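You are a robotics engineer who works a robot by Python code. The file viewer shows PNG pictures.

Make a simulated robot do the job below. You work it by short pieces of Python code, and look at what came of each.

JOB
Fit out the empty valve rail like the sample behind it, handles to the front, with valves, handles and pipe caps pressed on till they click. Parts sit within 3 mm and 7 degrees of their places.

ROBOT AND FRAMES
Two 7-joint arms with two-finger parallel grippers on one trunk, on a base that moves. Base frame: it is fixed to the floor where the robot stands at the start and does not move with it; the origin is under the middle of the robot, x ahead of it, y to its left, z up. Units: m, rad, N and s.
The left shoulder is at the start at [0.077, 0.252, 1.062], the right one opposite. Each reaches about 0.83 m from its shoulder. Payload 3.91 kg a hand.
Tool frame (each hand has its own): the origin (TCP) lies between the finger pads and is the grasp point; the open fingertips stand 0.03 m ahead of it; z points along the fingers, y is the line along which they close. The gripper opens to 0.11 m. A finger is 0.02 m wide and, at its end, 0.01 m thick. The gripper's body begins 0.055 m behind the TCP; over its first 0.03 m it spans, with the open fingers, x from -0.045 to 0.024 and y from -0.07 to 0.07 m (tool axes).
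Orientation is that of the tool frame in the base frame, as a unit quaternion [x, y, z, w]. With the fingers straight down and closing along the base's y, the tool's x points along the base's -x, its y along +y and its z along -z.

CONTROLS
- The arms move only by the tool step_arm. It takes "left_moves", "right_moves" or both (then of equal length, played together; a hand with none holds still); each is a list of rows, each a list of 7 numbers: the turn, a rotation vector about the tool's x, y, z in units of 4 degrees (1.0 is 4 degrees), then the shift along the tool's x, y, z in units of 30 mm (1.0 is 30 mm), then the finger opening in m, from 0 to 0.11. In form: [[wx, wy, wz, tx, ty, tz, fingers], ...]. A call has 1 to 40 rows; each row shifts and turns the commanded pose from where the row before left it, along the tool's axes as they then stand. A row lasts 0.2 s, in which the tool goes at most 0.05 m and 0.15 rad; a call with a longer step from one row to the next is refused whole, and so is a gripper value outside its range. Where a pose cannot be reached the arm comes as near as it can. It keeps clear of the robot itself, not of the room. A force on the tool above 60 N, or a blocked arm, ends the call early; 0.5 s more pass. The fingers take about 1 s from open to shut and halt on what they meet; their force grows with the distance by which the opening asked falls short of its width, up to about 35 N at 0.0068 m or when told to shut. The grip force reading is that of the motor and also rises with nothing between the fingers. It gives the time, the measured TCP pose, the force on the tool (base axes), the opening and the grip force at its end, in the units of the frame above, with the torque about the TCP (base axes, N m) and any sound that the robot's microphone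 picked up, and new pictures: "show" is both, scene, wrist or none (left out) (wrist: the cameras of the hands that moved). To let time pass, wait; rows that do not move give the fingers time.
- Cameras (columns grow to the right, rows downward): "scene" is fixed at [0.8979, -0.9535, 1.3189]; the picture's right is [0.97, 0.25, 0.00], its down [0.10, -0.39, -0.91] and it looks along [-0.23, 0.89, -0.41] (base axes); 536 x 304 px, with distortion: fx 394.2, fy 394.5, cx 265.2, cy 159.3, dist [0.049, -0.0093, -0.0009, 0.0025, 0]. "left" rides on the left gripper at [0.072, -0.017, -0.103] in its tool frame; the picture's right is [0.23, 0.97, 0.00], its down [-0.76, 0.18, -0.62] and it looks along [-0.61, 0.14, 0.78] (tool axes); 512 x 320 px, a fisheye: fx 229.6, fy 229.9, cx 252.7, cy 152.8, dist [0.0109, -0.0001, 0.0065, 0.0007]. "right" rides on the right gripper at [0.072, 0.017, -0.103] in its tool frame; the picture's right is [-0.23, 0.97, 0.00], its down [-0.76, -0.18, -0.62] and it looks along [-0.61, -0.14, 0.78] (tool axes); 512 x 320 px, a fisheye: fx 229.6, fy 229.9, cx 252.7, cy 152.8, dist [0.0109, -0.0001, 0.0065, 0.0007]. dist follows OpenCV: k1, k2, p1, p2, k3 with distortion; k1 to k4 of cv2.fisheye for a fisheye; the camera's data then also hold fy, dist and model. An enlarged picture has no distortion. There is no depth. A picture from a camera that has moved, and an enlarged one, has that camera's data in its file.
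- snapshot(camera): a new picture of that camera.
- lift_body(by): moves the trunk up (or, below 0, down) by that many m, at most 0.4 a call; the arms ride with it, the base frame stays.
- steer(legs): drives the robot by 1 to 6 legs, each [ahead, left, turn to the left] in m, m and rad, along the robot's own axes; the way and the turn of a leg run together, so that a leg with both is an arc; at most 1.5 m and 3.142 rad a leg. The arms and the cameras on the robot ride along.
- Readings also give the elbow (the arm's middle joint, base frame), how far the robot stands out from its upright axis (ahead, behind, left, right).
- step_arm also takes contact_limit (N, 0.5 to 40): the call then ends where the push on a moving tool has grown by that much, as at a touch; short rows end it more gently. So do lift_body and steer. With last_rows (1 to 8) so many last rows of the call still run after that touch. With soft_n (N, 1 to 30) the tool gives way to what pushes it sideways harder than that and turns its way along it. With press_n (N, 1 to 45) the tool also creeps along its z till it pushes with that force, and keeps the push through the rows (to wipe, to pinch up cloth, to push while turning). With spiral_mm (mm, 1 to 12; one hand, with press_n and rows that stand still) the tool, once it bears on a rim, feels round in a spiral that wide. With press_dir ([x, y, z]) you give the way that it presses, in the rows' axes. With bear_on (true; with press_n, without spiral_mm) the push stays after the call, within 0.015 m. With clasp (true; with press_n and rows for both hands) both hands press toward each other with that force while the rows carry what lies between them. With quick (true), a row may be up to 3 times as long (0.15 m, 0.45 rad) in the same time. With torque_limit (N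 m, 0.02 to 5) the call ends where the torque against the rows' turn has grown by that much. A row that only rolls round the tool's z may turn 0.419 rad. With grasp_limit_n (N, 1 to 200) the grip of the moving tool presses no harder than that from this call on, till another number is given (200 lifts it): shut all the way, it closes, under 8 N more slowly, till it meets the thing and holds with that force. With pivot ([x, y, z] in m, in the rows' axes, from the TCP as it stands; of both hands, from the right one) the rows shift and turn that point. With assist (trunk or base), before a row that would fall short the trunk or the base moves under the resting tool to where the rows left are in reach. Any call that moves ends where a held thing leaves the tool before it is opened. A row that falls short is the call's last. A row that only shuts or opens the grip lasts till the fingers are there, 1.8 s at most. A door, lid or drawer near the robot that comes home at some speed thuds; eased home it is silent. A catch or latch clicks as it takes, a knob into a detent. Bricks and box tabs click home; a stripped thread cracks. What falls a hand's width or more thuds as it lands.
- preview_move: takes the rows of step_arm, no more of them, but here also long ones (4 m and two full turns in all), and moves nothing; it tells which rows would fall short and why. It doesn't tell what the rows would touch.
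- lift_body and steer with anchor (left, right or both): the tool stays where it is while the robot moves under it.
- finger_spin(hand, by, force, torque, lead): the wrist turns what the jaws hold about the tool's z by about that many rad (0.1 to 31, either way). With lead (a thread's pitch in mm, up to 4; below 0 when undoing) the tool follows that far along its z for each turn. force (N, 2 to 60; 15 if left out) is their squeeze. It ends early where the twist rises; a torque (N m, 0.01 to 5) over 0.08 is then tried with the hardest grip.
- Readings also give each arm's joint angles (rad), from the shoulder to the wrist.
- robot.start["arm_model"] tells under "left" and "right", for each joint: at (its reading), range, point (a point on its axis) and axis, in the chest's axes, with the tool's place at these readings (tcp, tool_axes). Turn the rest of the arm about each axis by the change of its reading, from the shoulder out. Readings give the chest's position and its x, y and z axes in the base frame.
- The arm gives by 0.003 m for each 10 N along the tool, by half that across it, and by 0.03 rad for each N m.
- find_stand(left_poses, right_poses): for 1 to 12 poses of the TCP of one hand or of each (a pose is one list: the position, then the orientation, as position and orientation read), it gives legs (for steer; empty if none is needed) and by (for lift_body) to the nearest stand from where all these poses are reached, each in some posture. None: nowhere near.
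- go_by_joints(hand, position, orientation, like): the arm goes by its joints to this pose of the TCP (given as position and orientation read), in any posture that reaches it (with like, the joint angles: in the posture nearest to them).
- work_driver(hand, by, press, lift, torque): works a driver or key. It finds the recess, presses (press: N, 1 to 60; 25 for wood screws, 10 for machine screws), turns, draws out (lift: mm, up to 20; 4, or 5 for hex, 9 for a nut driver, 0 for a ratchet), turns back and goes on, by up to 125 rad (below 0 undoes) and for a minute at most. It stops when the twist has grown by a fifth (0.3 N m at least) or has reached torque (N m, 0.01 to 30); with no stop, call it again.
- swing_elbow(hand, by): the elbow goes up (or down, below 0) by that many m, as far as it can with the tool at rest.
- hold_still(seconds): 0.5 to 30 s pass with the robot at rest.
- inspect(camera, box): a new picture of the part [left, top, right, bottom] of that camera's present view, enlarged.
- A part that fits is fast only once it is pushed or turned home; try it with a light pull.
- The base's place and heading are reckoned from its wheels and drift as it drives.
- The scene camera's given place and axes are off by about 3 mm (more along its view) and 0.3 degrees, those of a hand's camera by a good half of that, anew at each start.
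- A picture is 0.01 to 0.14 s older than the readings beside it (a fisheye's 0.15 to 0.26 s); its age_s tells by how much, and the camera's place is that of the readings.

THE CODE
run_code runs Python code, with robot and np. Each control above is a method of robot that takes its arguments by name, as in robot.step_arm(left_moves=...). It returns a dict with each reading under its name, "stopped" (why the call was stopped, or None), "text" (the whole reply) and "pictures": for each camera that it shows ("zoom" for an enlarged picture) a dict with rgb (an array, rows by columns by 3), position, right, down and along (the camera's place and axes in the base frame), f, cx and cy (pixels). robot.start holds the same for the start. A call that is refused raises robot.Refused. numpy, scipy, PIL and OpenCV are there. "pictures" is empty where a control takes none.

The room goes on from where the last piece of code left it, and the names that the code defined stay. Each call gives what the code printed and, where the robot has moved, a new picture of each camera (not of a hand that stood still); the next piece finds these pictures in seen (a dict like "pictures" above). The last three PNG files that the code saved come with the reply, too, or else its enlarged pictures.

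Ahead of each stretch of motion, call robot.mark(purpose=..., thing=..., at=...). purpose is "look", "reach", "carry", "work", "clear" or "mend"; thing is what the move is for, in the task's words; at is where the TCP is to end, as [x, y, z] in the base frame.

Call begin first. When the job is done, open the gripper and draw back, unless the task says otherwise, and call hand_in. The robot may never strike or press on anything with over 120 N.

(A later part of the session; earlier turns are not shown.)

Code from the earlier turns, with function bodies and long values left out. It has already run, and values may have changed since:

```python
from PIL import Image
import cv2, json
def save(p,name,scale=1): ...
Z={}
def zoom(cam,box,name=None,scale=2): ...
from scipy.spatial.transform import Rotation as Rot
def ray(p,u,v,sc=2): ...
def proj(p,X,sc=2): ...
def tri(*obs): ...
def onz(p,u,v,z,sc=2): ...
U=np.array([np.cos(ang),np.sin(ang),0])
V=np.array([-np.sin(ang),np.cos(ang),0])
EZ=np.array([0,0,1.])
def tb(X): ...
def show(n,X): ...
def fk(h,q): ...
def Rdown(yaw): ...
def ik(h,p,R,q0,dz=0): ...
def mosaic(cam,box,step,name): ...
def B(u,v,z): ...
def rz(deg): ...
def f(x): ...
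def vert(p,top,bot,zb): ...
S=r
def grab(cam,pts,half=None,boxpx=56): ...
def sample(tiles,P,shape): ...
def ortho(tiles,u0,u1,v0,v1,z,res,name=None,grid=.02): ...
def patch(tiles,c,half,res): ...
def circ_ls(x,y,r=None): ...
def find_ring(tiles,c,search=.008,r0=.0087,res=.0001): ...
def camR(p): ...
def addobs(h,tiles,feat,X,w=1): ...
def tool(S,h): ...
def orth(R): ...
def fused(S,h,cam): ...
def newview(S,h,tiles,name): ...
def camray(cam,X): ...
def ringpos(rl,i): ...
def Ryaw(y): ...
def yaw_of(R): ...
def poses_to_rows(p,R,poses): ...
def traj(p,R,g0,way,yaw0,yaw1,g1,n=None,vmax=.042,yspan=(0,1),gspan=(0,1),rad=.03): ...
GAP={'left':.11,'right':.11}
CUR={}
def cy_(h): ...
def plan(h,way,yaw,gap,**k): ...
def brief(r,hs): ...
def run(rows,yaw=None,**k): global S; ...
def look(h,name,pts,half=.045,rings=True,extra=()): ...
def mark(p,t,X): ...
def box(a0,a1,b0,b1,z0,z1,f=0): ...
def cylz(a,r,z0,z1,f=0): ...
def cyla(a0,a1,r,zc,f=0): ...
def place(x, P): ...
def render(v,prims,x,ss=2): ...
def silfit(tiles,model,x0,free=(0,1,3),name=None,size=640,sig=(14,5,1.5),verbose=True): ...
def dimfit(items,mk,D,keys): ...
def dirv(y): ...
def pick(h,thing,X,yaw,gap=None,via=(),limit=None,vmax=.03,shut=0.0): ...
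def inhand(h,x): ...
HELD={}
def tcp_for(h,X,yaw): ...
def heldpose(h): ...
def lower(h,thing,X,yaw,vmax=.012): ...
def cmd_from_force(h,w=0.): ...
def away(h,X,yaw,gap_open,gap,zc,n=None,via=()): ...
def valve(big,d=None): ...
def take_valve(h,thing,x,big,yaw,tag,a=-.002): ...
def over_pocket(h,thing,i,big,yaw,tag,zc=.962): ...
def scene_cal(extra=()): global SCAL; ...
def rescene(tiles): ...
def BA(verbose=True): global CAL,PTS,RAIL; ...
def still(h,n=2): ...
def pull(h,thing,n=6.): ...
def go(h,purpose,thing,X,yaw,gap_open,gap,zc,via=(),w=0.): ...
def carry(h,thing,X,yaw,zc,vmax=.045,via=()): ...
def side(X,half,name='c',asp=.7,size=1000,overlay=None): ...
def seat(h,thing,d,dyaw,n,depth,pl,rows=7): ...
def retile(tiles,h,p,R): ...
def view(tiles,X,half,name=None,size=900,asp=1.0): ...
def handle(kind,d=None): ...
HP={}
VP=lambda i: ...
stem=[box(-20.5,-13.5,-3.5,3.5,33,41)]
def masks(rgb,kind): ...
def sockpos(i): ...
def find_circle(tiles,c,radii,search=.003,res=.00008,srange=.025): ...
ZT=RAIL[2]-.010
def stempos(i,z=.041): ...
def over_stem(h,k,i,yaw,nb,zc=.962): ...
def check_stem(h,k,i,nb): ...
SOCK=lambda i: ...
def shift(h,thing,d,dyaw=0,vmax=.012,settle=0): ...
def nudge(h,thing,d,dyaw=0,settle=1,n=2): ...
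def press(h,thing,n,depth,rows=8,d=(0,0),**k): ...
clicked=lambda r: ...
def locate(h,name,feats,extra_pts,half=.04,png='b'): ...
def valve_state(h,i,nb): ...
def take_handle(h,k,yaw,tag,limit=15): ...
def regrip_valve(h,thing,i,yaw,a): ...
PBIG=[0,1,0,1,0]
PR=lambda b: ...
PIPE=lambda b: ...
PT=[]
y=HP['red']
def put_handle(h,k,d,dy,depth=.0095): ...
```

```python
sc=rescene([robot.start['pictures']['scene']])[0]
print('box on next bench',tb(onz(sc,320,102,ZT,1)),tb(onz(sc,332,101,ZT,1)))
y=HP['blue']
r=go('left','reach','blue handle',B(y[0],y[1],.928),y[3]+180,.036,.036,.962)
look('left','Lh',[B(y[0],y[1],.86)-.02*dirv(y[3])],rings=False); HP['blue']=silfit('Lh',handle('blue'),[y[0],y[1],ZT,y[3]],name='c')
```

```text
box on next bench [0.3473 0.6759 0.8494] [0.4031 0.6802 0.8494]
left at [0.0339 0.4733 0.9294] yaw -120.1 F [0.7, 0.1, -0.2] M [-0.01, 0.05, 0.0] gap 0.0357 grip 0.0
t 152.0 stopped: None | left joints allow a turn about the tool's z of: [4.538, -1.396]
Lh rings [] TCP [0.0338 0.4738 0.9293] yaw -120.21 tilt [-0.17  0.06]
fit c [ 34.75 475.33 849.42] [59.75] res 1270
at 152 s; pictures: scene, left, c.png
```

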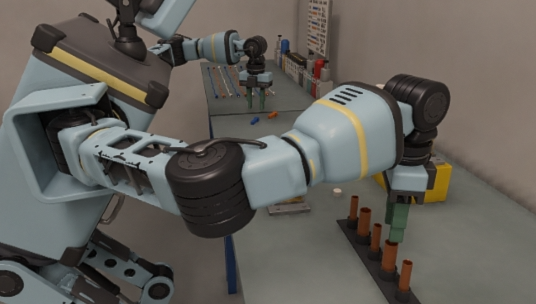

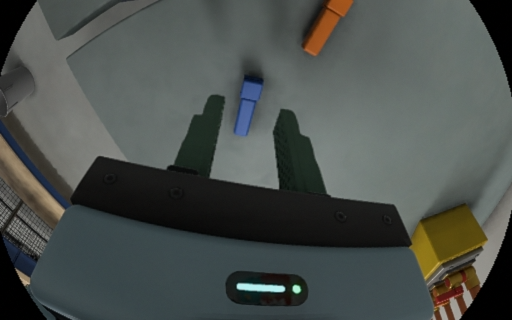

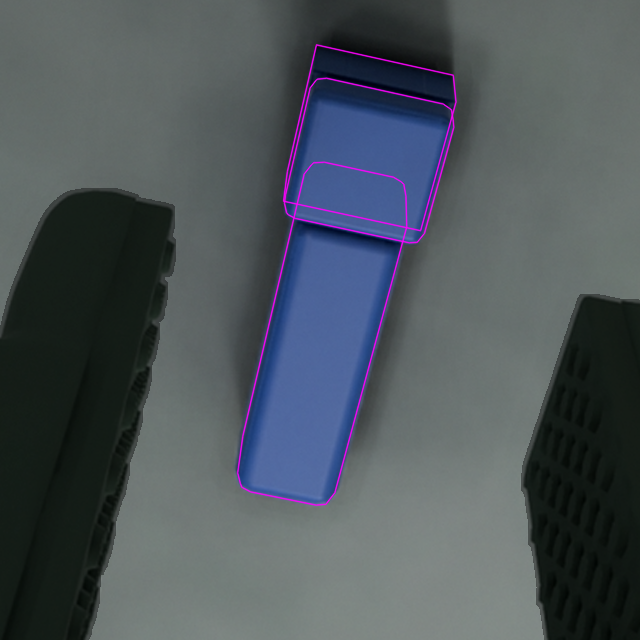

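```python
x1,x2=take_handle('left','blue',HP['blue'][3]+180,'Lhg')
def blend(h,x1,x2):
    a,b=inhand(h,x1)[0],inhand(h,x2)[0]; c=.75*a+.25*b; c[1]=0.5*c[1] if abs(c[1])<.0006 else 0
    HELD[h]=(c,np.diag([1.,-1,-1])); print('held',c*1000)
if .014<S['left_finger_gap']<.017:
    blend('left',x1,x2); import shutil; shutil.copy('a.png','c.png')
    rel,dy=over_stem('left','blue',4,180+RAIL[3],[4,3,2])
```

```text
left at [0.0349 0.4755 0.883 ] yaw -120.3 F [-0.5, -0.7, 0.5] M [-0.02, 0.01, 0.0] gap 0.0158 grip 13.0
t 153.9 stopped: None | left joints allow a turn about the tool's z of: [4.538, -1.396]
Lhg rings [] TCP [0.0346 0.4747 0.8829] yaw -120.27 tilt [-0.09  0.04]
fit a [ 34.29 473.92 849.42] [59.54] res 34023
fit None [ 34.02 472.6  846.81] [59.53] res 22172
in hand [-0.7898  0.1441 33.4755] 0.1944544407243351 z free [-2.0634  0.5826 36.0846]
held [-1.1082  0.1269 34.1278]
left at [-0.0121 -0.1137  0.9611] yaw -179.5 F [0.4, 0.1, -0.6] M [0.03, -0.01, -0.01] gap 0.0157 grip 13.2
t 158.0 stopped: None | left hand out of reach, approached as far as the arm can: row 18 (row 18: the arm would meet the robot's body; short by 0.02 m and 0.017 rad) / left joints allow a turn about the tool's z of: [4.363, 0.0]
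[-0.28  0.34] s1.004 q0.98 | [-0.38  0.63] s1.001 q0.94 | [-0.48  0.94] s1.005 q0.93
H corr [ 0.17 -0.46 -0.62] cost 1.7 TCP [-0.0125 -0.1143  0.961 ] yaw -179.58 tilt [0.09 0.02]
handle minus stem top mm [ 2.1516 24.5534 26.4108] yaw 0.9454783307032812
at 158 s; pictures: scene, left, c.png, b.png, a.png
```

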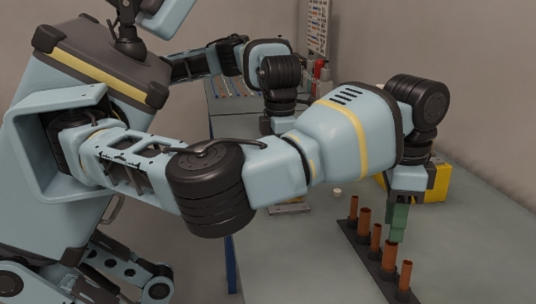

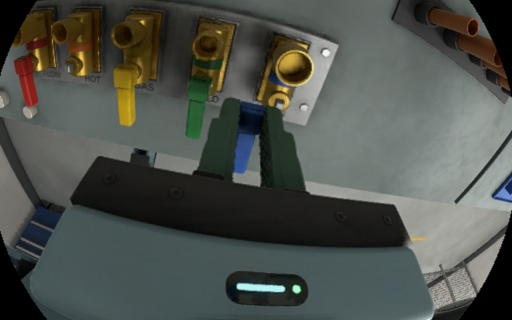

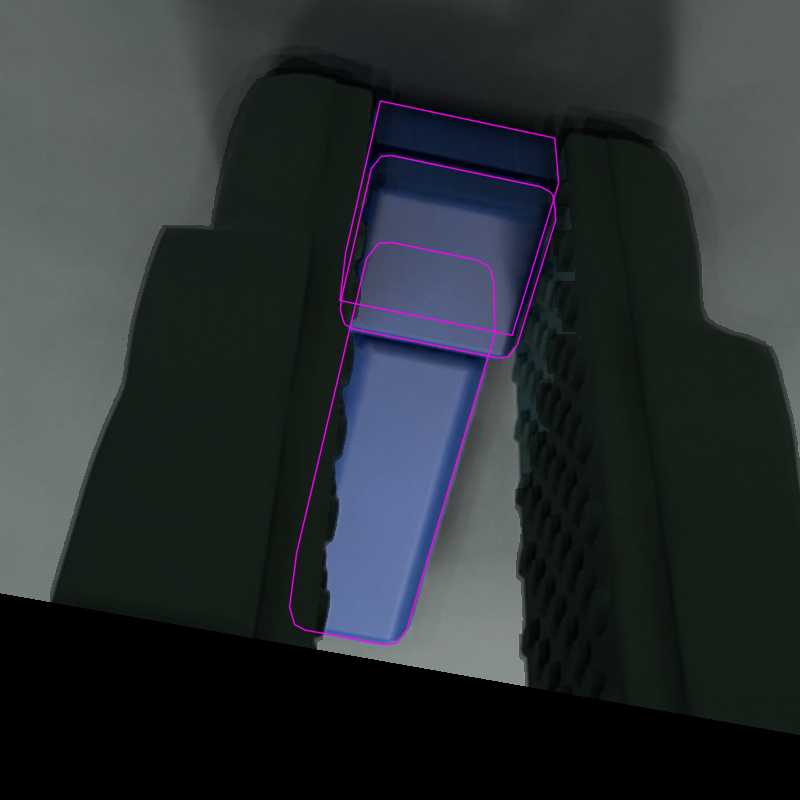

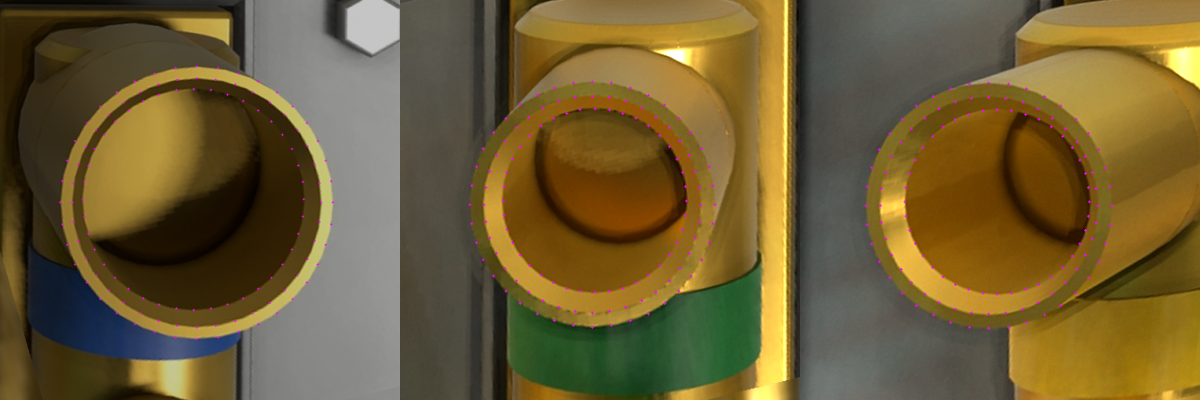

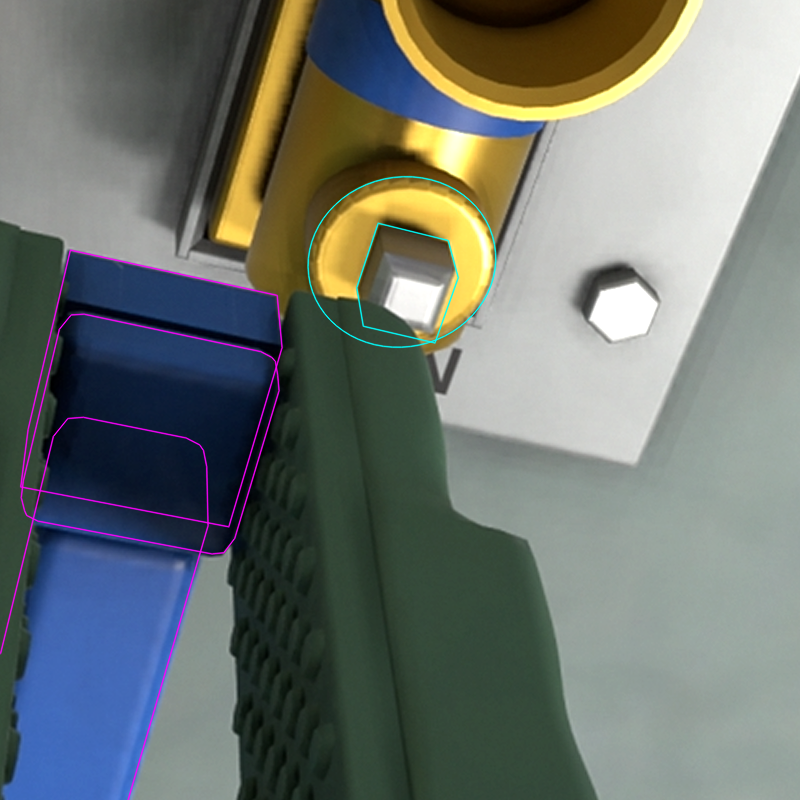

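```python
print(S['text'])
h='left'; T=tcp_for(h,stempos(4)+EZ*.006,180+RAIL[3])
rows=plan(h,[np.r_[T[:2],.955],T],180+RAIL[3],0,vmax=.02); print(len(rows),robot.preview_move(left_moves=rows)['text'])
rows=plan(h,[T,T-EZ*.02],180+RAIL[3],0,vmax=.02); print(len(rows),robot.preview_move(left_moves=rows)['text'])
Q=lambda R:Rot.from_matrix(R).as_quat().tolist()
print(robot.find_stand(left_poses=[[*map(float,T),*Q(Ryaw(179.5))],[*map(float,T-EZ*.016),*Q(Ryaw(179.5))]])['text'])
```

```text
t: 158.0
left_position: [0.7301, -0.1594, 0.9611]
left_orientation: [0.976, 0.218, 0.001, -0.001]
left_contact_force: [0.4, 0.1, -0.6]
left_moment: [0.03, -0.01, -0.01]
left_finger_gap: 0.0157
left_grip_force: 13.2
left_joint angles: [2.365, -0.19, -1.576, 1.274, -1.34, 1.592, 1.491]
left_elbow: [0.5513, 0.0909, 1.1359]
left hand out of reach, approached as far as the arm can: row 18 (row 18: the arm would meet the robot's body; short by 0.02 m and 0.017 rad)
right_position: [0.9663, -0.3815, 0.9736]
right_orientation: [-0.043, 0.999, 0.0, -0.002]
right_contact_force: [-0.4, -0.1, 0.5]
right_moment: [-0.01, 0.01, -0.01]
right_finger_gap: 0.0403
right_grip_force: 0.0
right_joint angles: [2.236, 0.976, -1.422, 1.304, -1.573, 1.817, -2.478]
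right_elbow: [0.7257, -0.5623, 1.0921]
left joints allow a turn about the tool's z of: [4.363, 0.0]
trunk travel left (down, up): [-0.328, 0.186]
robot x, y, heading: [0.2579, -0.2107, 0.414]
stands out: [0.625, 0.311, 0.317, 0.578]
chest position: [0.3133, -0.1863, 1.0742]
chest axes: [[0.7748, 0.3418, -0.5319], [-0.4037, 0.9149, -0.0002], [0.4866, 0.2149, 0.8468]]
2 left hand would fall short: row 1 (row 1: the arm would meet the robot's body; short by 0.019 m and 0.0 rad; the last pose is in reach with the trunk moved by 0.05 m; with assist the robot looks for a place from which the rows are in reach)
4 left hand would fall short: row 2, 3 (row 2: the arm would meet the robot's body; short by 0.008 m and 0.0 rad; the last pose is in reach with the trunk moved by 0.05 m; with assist the robot looks for a place from which the rows are in reach)
legs: [[0.0, -0.075, 0.0]]
by: 0.0
at 158 s; pictures: scene
```

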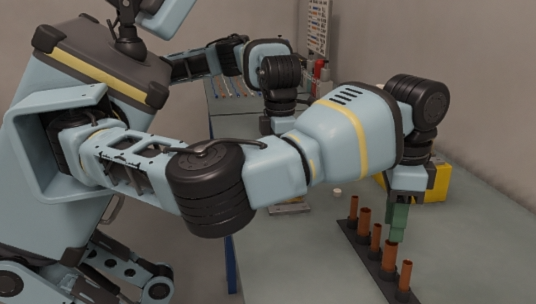

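```python
mark('carry','blue handle',T)
r=robot.lift_body(by=.06,anchor='both'); S=r; brief(r,['left','right']); print(r['chest position'],r['left_joint angles'],r['right_joint angles'])
for hh in('left','right'): CUR[hh]=tool(r,hh)
rows=plan(h,[np.r_[T[:2],.95],T,T-EZ*.02],180+RAIL[3],0,vmax=.01); print(len(rows),robot.preview_move(left_moves=rows)['text'])
```

```text
left at [-0.0135 -0.1148  0.9614] yaw -179.5 F [0.4, 0.2, -1.1] M [0.0, -0.01, 0.0] gap 0.0157 grip 12.3
right at [ 0.1092 -0.4145  0.9724] yaw -19.8 F [-0.2, 0.1, -0.3] M [-0.02, -0.02, -0.03] gap 0.0403 grip 0.0
t 159.6 stopped: None | 
[0.3051, -0.1915, 1.1322] [2.225, -0.197, -1.681, 1.269, -1.375, 1.485, 1.473] [2.082, 0.97, -1.477, 1.293, -1.587, 1.686, -2.491]
8 every row is in reach
at 160 s; pictures: scene
```

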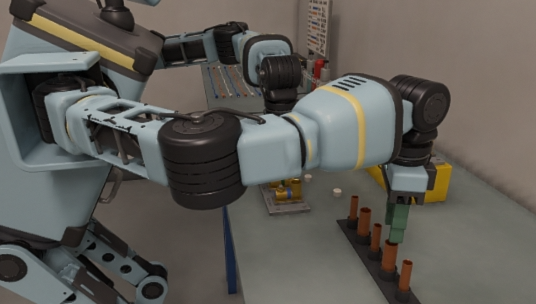

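```python
mark('carry','blue handle',T)
rows=plan(h,[np.r_[T[:2],.95],T],180+RAIL[3],0,vmax=.015)+still(h,2)
r=run({h:rows},{h:180+RAIL[3]})
rel,dy=check_stem('left','blue',4,[4,3,2])
_=side(stempos(4)+EZ*.005,.045,overlay=[(handle('red')['on'],heldpose('left')),(stem,VP(4))])
```

```text
left at [-0.0152 -0.1388  0.9406] yaw 179.5 F [-0.3, 0.0, 0.3] M [0.02, -0.02, -0.03] gap 0.0157 grip 12.8
t 161.3 stopped: None | left joints allow a turn about the tool's z of: [4.363, -1.571]
[-1.66 -0.86] s1.005 q0.91 | [-1.56 -0.5 ] s1.006 q0.95 | [-1.47 -0.  ] s1.001 q0.89
H corr [ 1.39  0.72 -0.79] cost 5.4 TCP [-0.014  -0.1381  0.9396] yaw 179.59 tilt [ 0.36 -0.5 ]
handle minus stem top mm [0.7886 0.4872 5.0086] yaw 0.10650393559180316
at 161 s; pictures: scene, left, b.png, a.png, c.png
```

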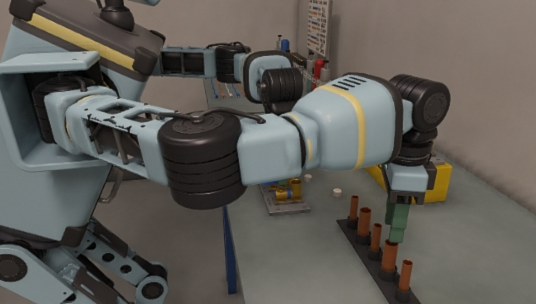

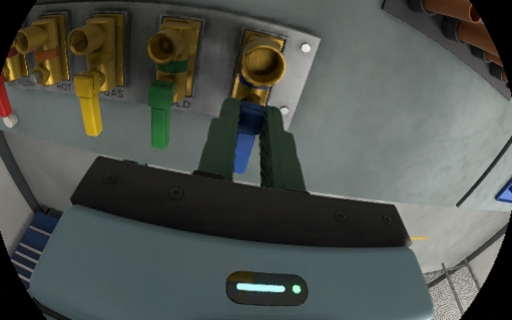

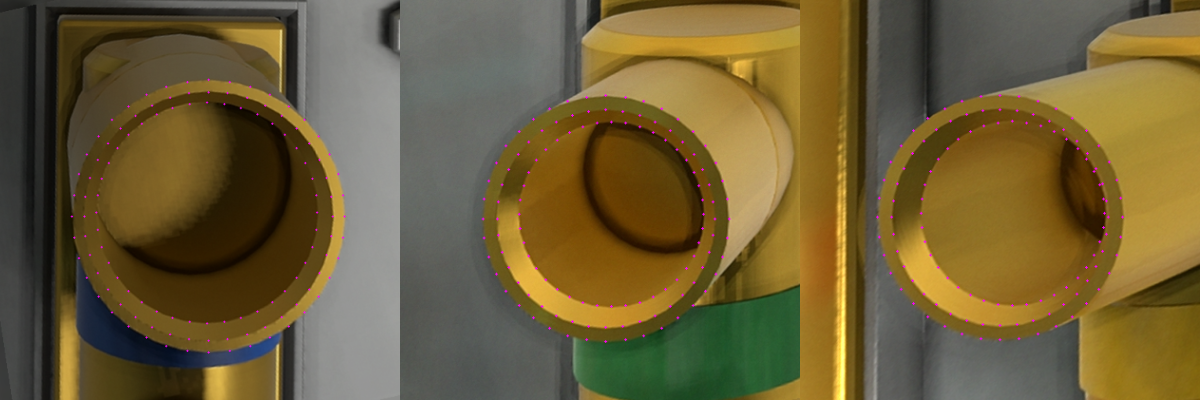

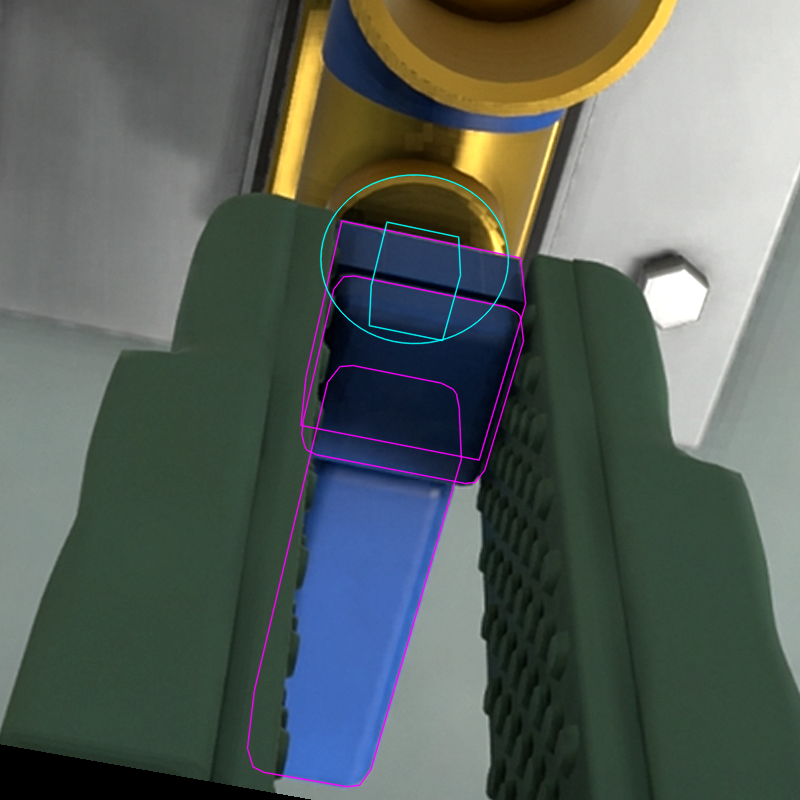

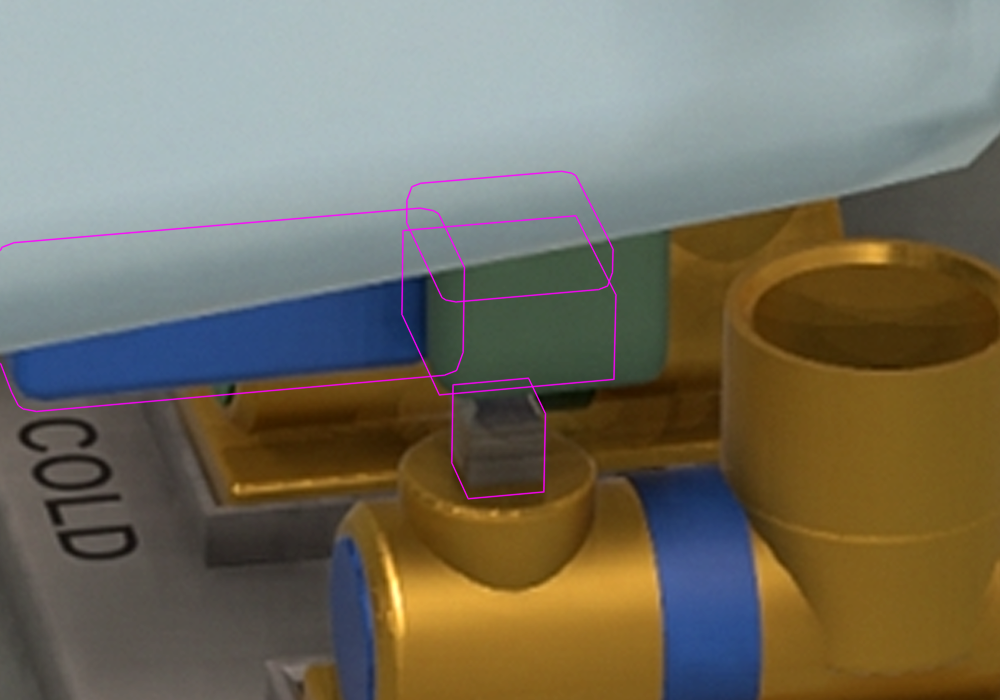

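```python
def nudge(h,thing,d,dyaw=0,settle=1,n=2,level=.7):
    p,R=CUR[h]; D=d[0]*U+d[1]*V+d[2]*EZ; mark('carry',thing,p+D); poses=[]; c=p+R@HELD[h][0]
    w=np.cross(R[:,2],-EZ)*level
    for k in range(1,n+1):
        s=min(1,k/max(1,n-1)); R2=rz(dyaw*s)@Rot.from_rotvec(w*s).as_matrix()@R
        poses.append((c+np.r_[D[:2]*s,D[2]*k/n]-R2@HELD[h][0],R2,GAP[h]))
    return run({h:poses_to_rows(p,R,poses)+still(h,settle)},{h:cy_(h)+dyaw})
R_=tool(S,'left')[1]; print(np.degrees([R_[:,2]@U,R_[:,2]@V]))
r=put_handle('left','blue',[-.0011,-.0005,-.0042],-.1)
```

```text
[ 0.3724 -0.4352]
left at [-0.0144 -0.1378  0.9366] yaw 179.4 F [0.0, 0.6, 0.0] M [-0.02, -0.04, 0.0] gap 0.0157 grip 12.8
t 162.0 stopped: None | left joints allow a turn about the tool's z of: [0.524, -1.571]
left at [-0.0154 -0.1394  0.9262] yaw 179.4 F [-0.1, 0.2, 7.2] M [0.0, 0.04, -0.01] gap 0.0157 grip 12.9
t 163.4 stopped: None | left joints allow a turn about the tool's z of: [2.793, -1.571] / heard: snap
sank mm [ -1.   -1.6 -10.4]
left at [-0.0154 -0.1394  0.9263] yaw 179.4 F [0.2, 0.4, -2.6] M [-0.04, 0.01, -0.02] gap 0.0157 grip 12.7
t 164.5 stopped: None | left joints allow a turn about the tool's z of: [2.094, -1.571]
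rose mm 0.1
at 165 s; pictures: scene, left
```

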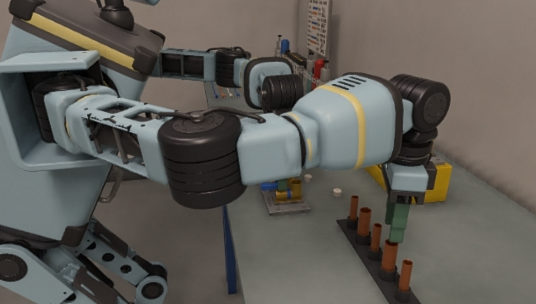

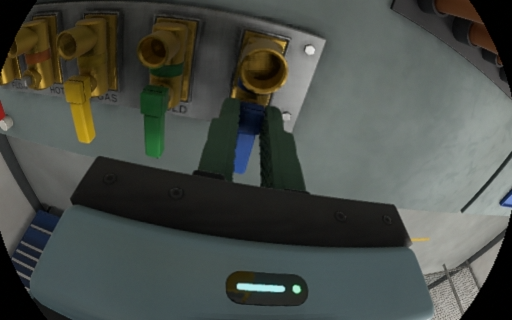

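```python
_run=run
def run(rows,yaw=None,**k):
    if 'press_n' not in k and max(len(m) for m in rows.values())>8:
        t=robot.preview_move(**{h+'_moves':m for h,m in rows.items()})['text']
        if 'every row is in reach' not in t: raise RuntimeError(t)
    return _run(rows,yaw,**k)
y=HP['orange']
r=go('left','reach','orange handle',B(y[0]+.001,y[1]+.002,.928),y[3]+180,.036,.036,.957)
look('left','Lh',[B(y[0],y[1],.86)-.02*dirv(y[3])],rings=False); HP['orange']=silfit('Lh',handle('orange'),[y[0],y[1],ZT,y[3]],name='c')
```

```text
left at [0.1159 0.5275 0.9288] yaw -132.5 F [-0.2, -0.7, -1.2] M [-0.01, 0.0, 0.02] gap 0.0358 grip 0.0
t 169.7 stopped: None | left joints allow a turn about the tool's z of: [4.014, -1.92]
Lh rings [] TCP [0.1166 0.5276 0.9293] yaw -132.49 tilt [-0.09 -0.07]
fit c [116.68 527.68 849.42] [47.93] res 1233
at 170 s; pictures: scene, left, c.png
```

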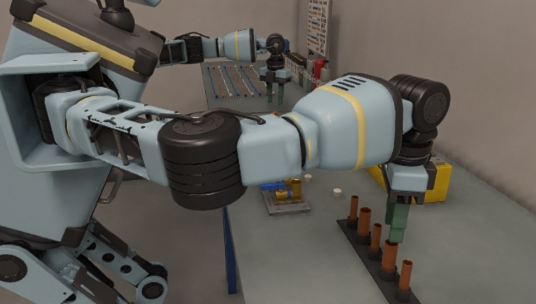

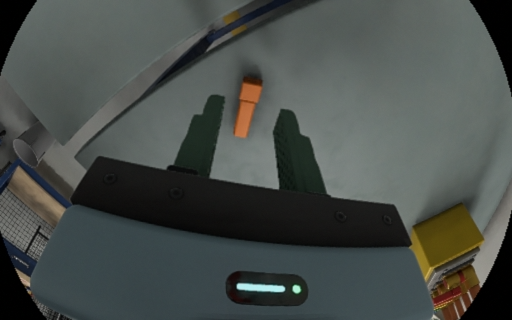

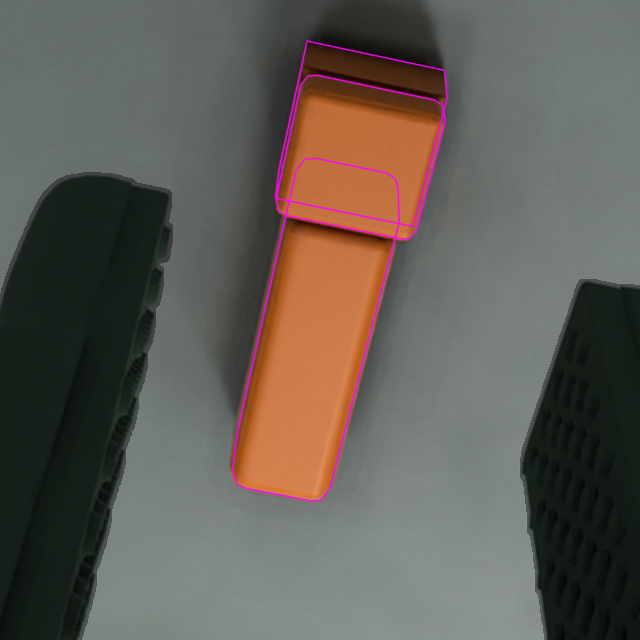

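```python
x1,x2=take_handle('left','orange',HP['orange'][3]+180,'Lhg')
if .014<S['left_finger_gap']<.017:
    a=inhand('left',x1)[0]; HELD['left']=(np.array([a[0],.5*a[1],a[2]]),np.diag([1.,-1,-1]))
    rel,dy=over_stem('left','orange',1,180+RAIL[3],[0,1,2])
    _=side(stempos(1)+EZ*.005,.045,overlay=[(handle('red')['on'],heldpose('left')),(stem,VP(1))])
```

```text
left at [0.1165 0.5271 0.882 ] yaw -132.1 F [0.0, 0.7, -0.3] M [-0.02, 0.01, 0.01] gap 0.0157 grip 13.6
t 171.7 stopped: None | left joints allow a turn about the tool's z of: [4.014, -1.92]
Lhg rings [] TCP [0.1168 0.5272 0.8823] yaw -132.04 tilt [-0.18 -0.07]
fit a [116.18 526.42 849.42] [48.16] res 3779
fit None [116.33 526.79 850.08] [48.19] res 2271
in hand [-0.9012  0.0815 32.9321] -0.20280125770991864 z free [-0.5351 -0.0533 32.2663]
left at [-0.0118  0.0563  0.9371] yaw 179.6 F [-0.1, -0.1, -0.7] M [0.02, -0.01, 0.01] gap 0.0157 grip 13.7
t 175.6 stopped: None | left joints allow a turn about the tool's z of: [4.363, -1.571]
[ 0.26 -0.33] s1.000 q0.94 | [ 0.19 -0.56] s1.002 q0.92 | [ 0.19 -0.53] s1.002 q1.00
H corr [-0.27  0.45 -0.2 ] cost 1.5 TCP [-0.0126  0.0566  0.9368] yaw 179.62 tilt [0.   0.25]
handle minus stem top mm [0.4277 0.6796 3.4023] yaw 0.13770188273511508
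at 176 s; pictures: scene, left, b.png, a.png, c.png
```

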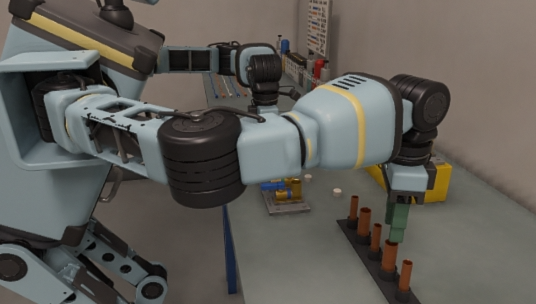

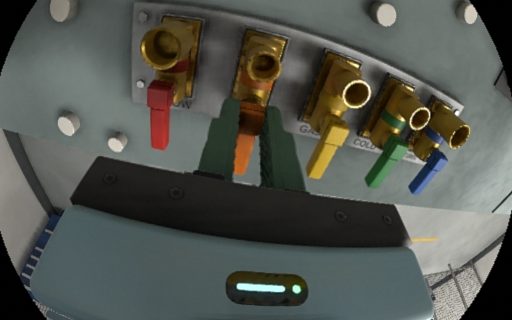

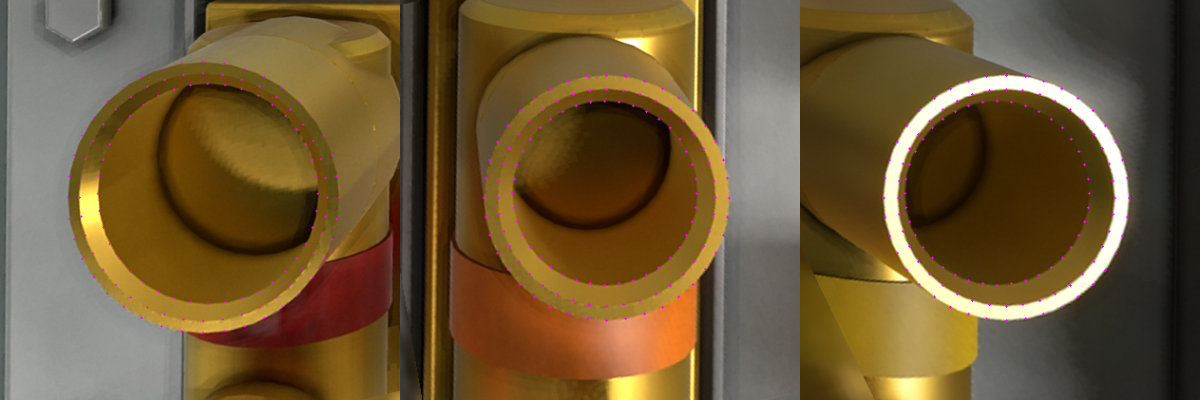

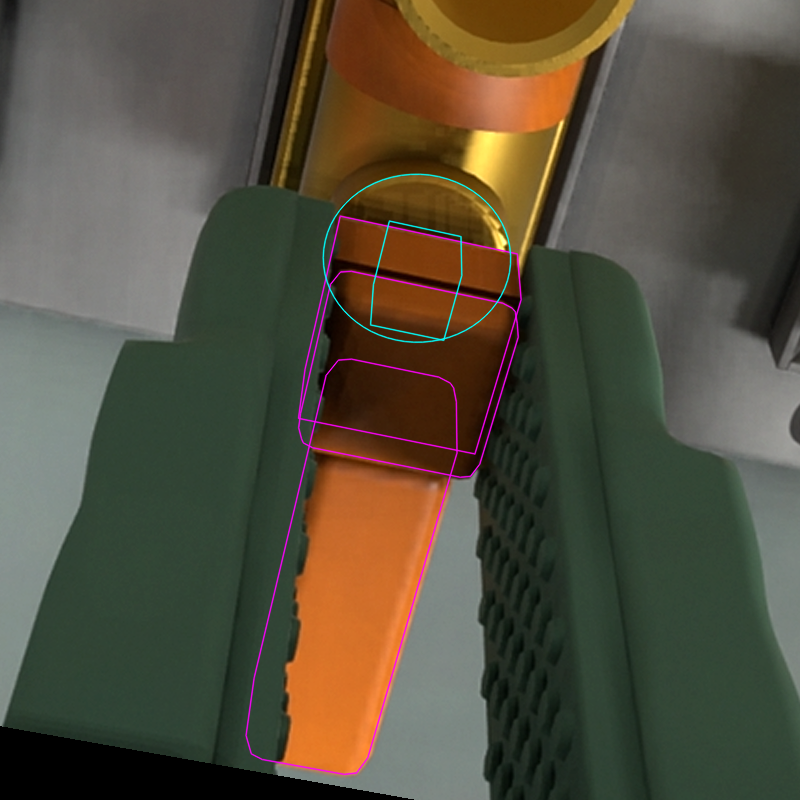

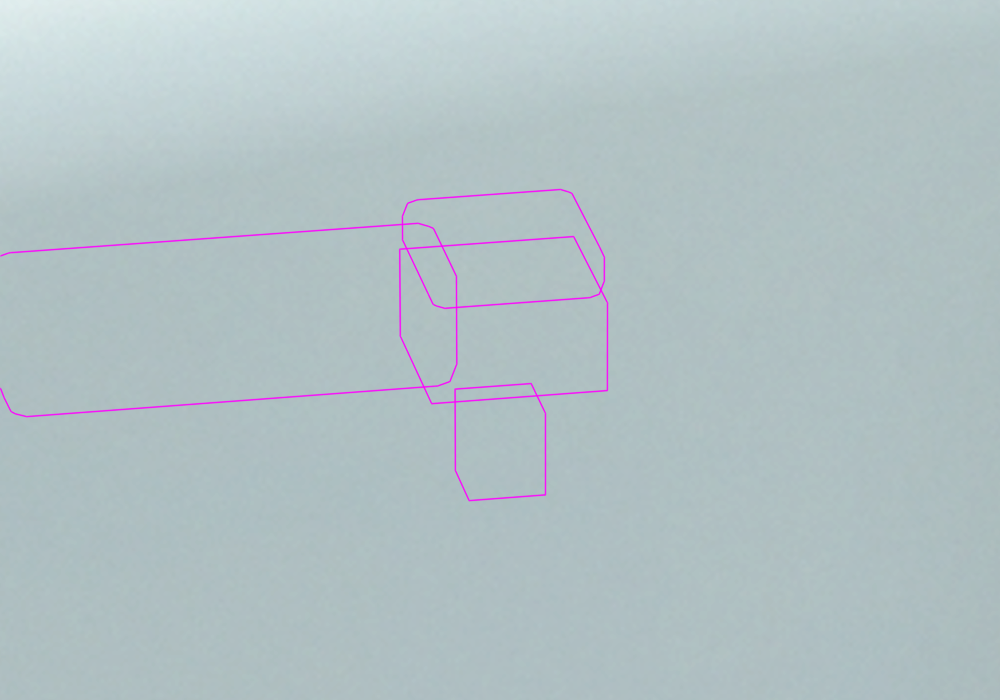

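```python
r=put_handle('left','orange',[-.0005,-.0005,-.002],0)
```

```text
left at [-0.0142  0.057   0.9358] yaw 179.6 F [0.1, -0.5, -0.8] M [0.01, 0.04, -0.02] gap 0.0157 grip 13.5
t 176.3 stopped: None | left joints allow a turn about the tool's z of: [4.363, -1.571]
left at [-0.0132  0.0564  0.9254] yaw 179.6 F [-0.4, 0.5, 8.0] M [-0.01, 0.06, -0.03] gap 0.0157 grip 14.2
t 177.6 stopped: None | left joints allow a turn about the tool's z of: [4.363, -1.571] / heard: snap
sank mm [  1.   -0.7 -10.4]
left at [-0.0131  0.0563  0.9254] yaw 179.5 F [-0.2, 1.0, -4.8] M [0.0, -0.03, 0.01] gap 0.0157 grip 13.4
t 178.7 stopped: None | left joints allow a turn about the tool's z of: [4.363, -1.571]
rose mm 0.0
at 179 s; pictures: scene, left
```

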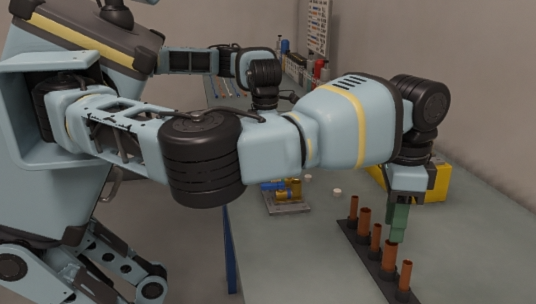

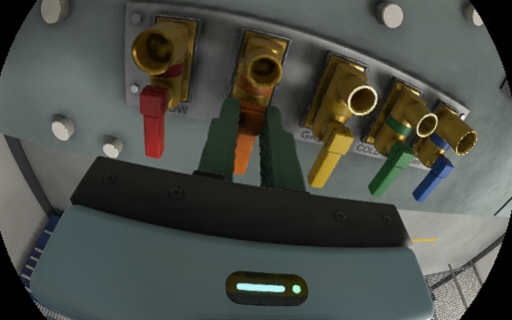

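```python
r=go('left','clear','orange handle',B(-.05,.345,.96),180,.036,.044,.962)
look('right','Rpp',[PT[j] for j in (1,2,3)],.02,rings=False)
ims=[]
for j in (3,2,1):
    X,s,q,ov=find_circle('Rpp',PT[j],PIPE(PBIG[j]),search=.005); ims.append(ov)
    o1=Z['Rpp'][-1]['position']; o2=Z['M0c'][0]['position']; A=np.zeros((3,3)); b=np.zeros(3)
    for o,Xx in((o1,X),(o2,PT[j])):
        d=(Xx-o)/np.linalg.norm(Xx-o); M=np.eye(3)-np.outer(d,d); A+=M; b+=M@o
    print(j,tb(X),round(s,4),round(q,2),'z by size',o1[2]-(o1[2]-X[2])/s,'tri',tb(np.linalg.solve(A,b)))
Image.fromarray(np.hstack(ims)).save('a.png')
view('Rpp',PT[3]-EZ*.025,.04,'b',700)
```

```text
left at [-0.0501  0.3455  0.9591] yaw -180.0 F [0.2, 0.4, 0.4] M [0.0, 0.01, 0.0] gap 0.0435 grip 0.1
t 181.9 stopped: None | left joints allow a turn about the tool's z of: [4.014, -1.92]
Rpp rings [] TCP [ 0.1092 -0.4149  0.9742] yaw -19.80 tilt [-0.27  0.06]
3 [ 0.1086 -0.4168  0.9229] 0.9999 0.98 z by size 0.9228942697094185 tri [ 0.1083 -0.4166  0.9239]
2 [ 0.1092 -0.3646  0.9229] 0.999 0.98 z by size 0.9227558457063996 tri [ 0.1088 -0.3647  0.9239]
1 [ 0.1096 -0.3126  0.9229] 0.9978 0.95 z by size 0.9225749623588763 tri [ 0.1091 -0.3131  0.9242]
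at 182 s; pictures: scene, left, a.png, b.png
```

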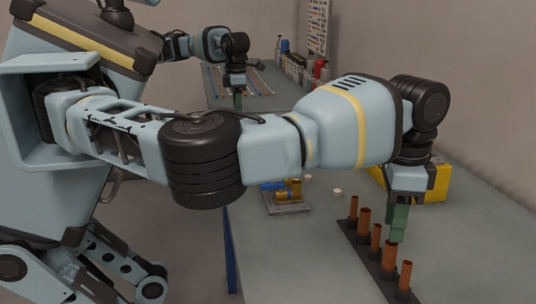

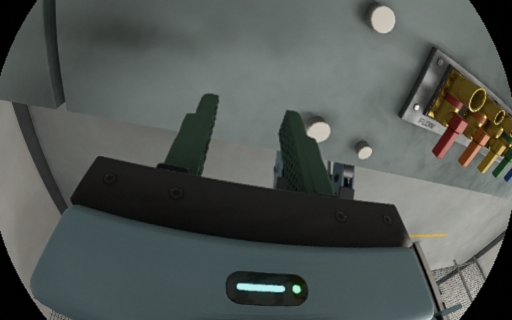

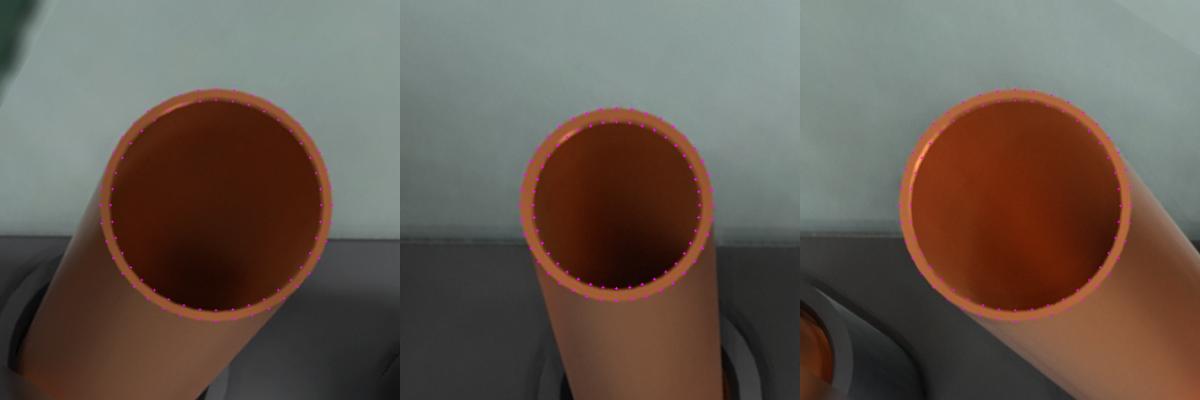

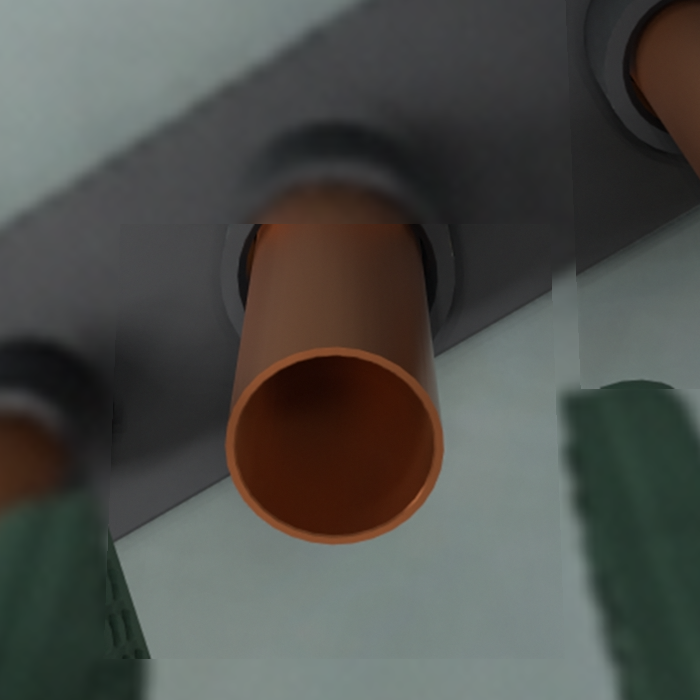

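```python
ZP=.9232
def measure_pipe(h,j,tag='Rpp'):
    look(h,tag,[np.r_[PT[j][:2],ZP]],.022,rings=False)
    X,s,q,ov=find_circle(tag,np.r_[PT[j][:2],ZP],PIPE(PBIG[j]),search=.005); print('pipe',j,tb(X),round(s,4),round(q,2)); return X,s,q,ov
def take_pipe(h,j,thing,yaw):
    X,s,q,ov=measure_pipe(h,j); assert q>.8; PT[j]=X
    pick(h,thing,X+EZ*.005,yaw,2*PR(PBIG[j])+.016,limit=22)
    X,s,q,ov2=measure_pipe(h,j); Image.fromarray(np.hstack([ov,ov2])).save('c.png')
    p,R=CUR[h]; HELD[h]=(R.T@(X-EZ*.07-p),R.T@rz(24.7)); print('pipe foot in hand',HELD[h][0]*1000)
def check_socket(h,i,nb,big):
    locate(h,'H',[(sockpos(j),SOCK(j)) for j in nb],[sockpos(i)+EZ*.02],.04)
    p,R=CUR[h]; foot=p+R@HELD[h][0]; ax=R@HELD[h][1]
    v=view('H',sockpos(i)+EZ*.014,.03,None,800); im=np.clip(v['rgb']*1.3,0,255).astype(np.uint8); Z['a']=v
    P=foot+cylz(0,PR(big)*1000,0,70)@ax.T; hl=cv2.convexHull(proj(v,P,1).astype(np.float32))[:,0]; cv2.polylines(im,[np.round(hl*16).astype(np.int32)],True,(255,0,255),1,cv2.LINE_AA,4)
    Image.fromarray(im).save('a.png')
    rel=tb(foot)-tb(sockpos(i)); print('foot minus socket top mm',rel*1000,'pipe lean',np.degrees([ax[:,2]@U,ax[:,2]@V])); return rel
take_pipe('right',3,'pipe for FLOW',-20)
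if .019<S['right_finger_gap']<.023:
    carry('right','pipe for FLOW',tcp_for('right',sockpos(0)+EZ*.007,-20),-20,1.012)
    rel=check_socket('right',0,[0,1,2],1)
```

```text
Rpp rings [] TCP [ 0.1092 -0.4149  0.9742] yaw -19.80 tilt [-0.27  0.06]
pipe 3 [ 0.1086 -0.4167  0.9232] 0.9996 0.98
right at [ 0.108  -0.4172  0.9273] yaw -20.1 F [0.2, -1.6, 0.8] M [0.0, -0.01, 0.02] gap 0.0211 grip 20.3
t 183.7 stopped: None | right joints allow a turn about the tool's z of: [5.411, -0.524]
Rpp rings [] TCP [ 0.1081 -0.4166  0.9277] yaw -20.09 tilt [ 0.16 -0.1 ]
pipe 3 [ 0.1083 -0.4168  0.9232] 0.995 0.92
pipe foot in hand [ 0.0167 -0.0746 74.5236]
right at [0.0225 0.1217 0.9869] yaw -20.1 F [-0.4, -0.3, -0.7] M [0.01, 0.01, 0.01] gap 0.0211 grip 20.7
t 188.0 stopped: None | right joints allow a turn about the tool's z of: [4.363, -1.571]
[-0.57 -0.17] s0.997 q0.62 | [-0.62  0.07] s0.995 q0.93 | [-0.63  0.5 ] s0.996 q0.94
H corr [0.33 0.36 0.71] cost 1.4 TCP [0.0225 0.1212 0.9883] yaw -20.11 tilt [ 0.15 -0.1 ]
foot minus socket top mm [0.9609 0.3178 7.7682] pipe lean [ 0.0102 -0.0001]
at 188 s; pictures: scene, right, c.png, b.png, a.png
```

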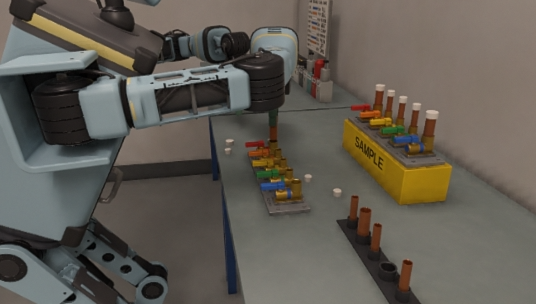

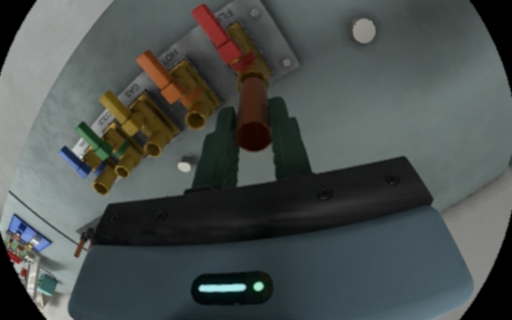

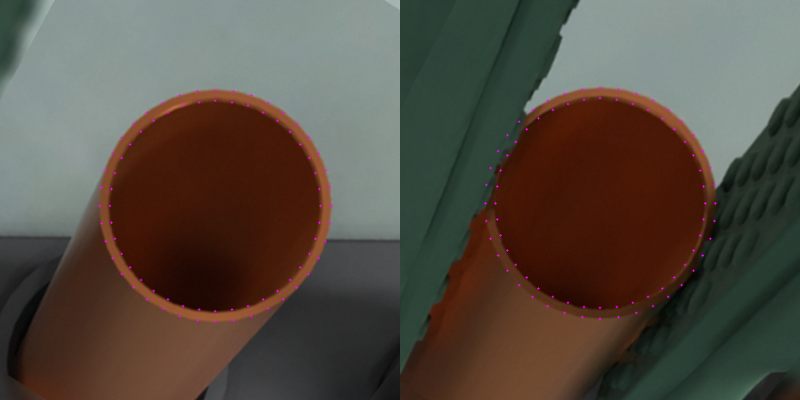

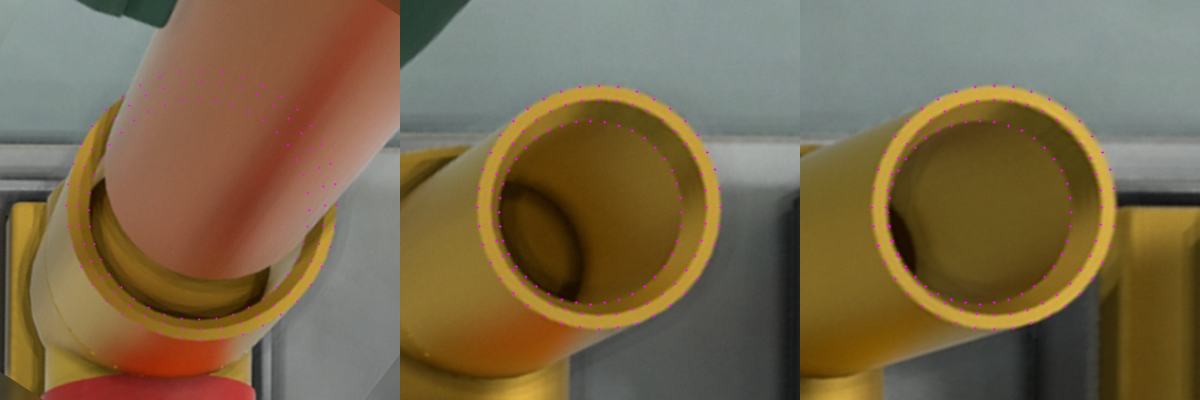

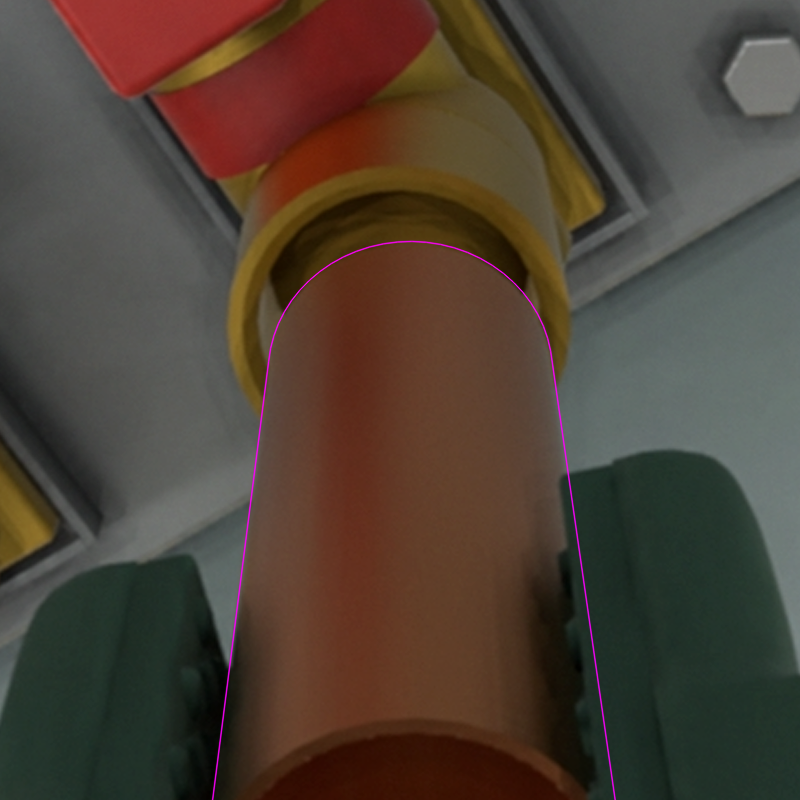

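```python
def put_pipe(h,thing,rel,n=5):
    nudge(h,thing,[-rel[0],-rel[1],-(rel[2]-.002)],0,settle=0,level=0)
    r=press(h,thing,n,.018,rows=8)
    p,R=CUR[h]; print('pipe top z',(p+R@HELD[h][0])[2]+.07); return r
r=put_pipe('right','pipe for FLOW',rel)
# how high the sample's caps stand over its valves
Z['sa_c']=rescene([Z['sa']])[0]
def axis_h(p,lo,hi,zlo):
    X=onz(p,*lo,zlo,1); o,d=ray(p,*hi,1); t=((X-o)[:2]@d[:2])/(d[:2]@d[:2]); return (o+t*d)[2]-zlo,X
for z in (.985,.995,1.005): 
    hgt,X=axis_h('sa_c',(534,497),(576,203),z); print(z,hgt,np.linalg.norm(onz('sa_c',459,490,z,1)-onz('sa_c',610,503,z,1)))
```

```text
right at [0.0217 0.121  0.9812] yaw -20.1 F [0.2, -0.1, -0.1] M [0.03, 0.0, 0.02] gap 0.0211 grip 19.9
t 188.9 stopped: None | right joints allow a turn about the tool's z of: [4.363, -1.571]
right at [0.0208 0.1212 0.9659] yaw -20.1 F [0.6, 0.0, -0.7] M [0.01, 0.02, 0.02] gap 0.0211 grip 20.8
t 190.8 stopped: None | right joints allow a turn about the tool's z of: [4.363, -1.571]
sank mm [ -0.9   0.2 -15.3]
pipe top z 0.9613764839971422
0.985 0.057463225152578956 0.02857310752610017
0.995 0.0557397833566301 0.027716140524685705
1.005 0.05401634156068136 0.02685917352327102
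at 191 s; pictures: scene, right
```

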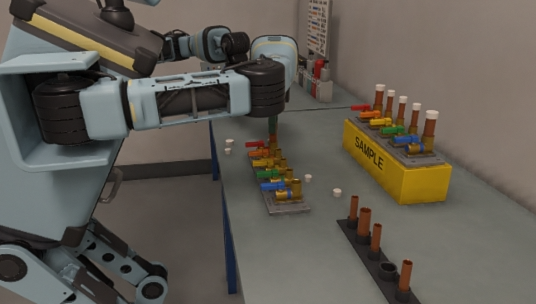

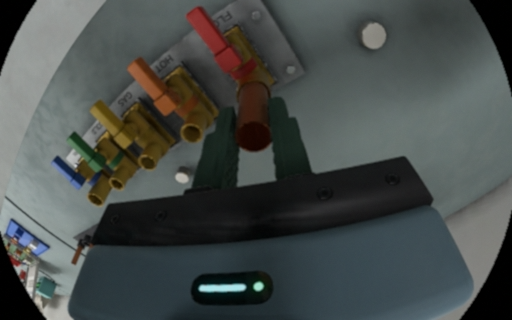

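```python
r=press('right','pipe for FLOW',5,.002,rows=4)
p,R=CUR['right']; print('pipe top z',(p+R@HELD['right'][0])[2]+.07)
```

```text
right at [0.0216 0.1221 0.9652] yaw -20.1 F [0.8, 0.4, 3.3] M [-0.02, 0.01, -0.01] gap 0.0211 grip 20.2
t 191.9 stopped: None | right joints allow a turn about the tool's z of: [4.363, -1.571]
sank mm [ 0.7  0.9 -0.7]
pipe top z 0.9606769038380412
at 192 s; pictures: scene
```

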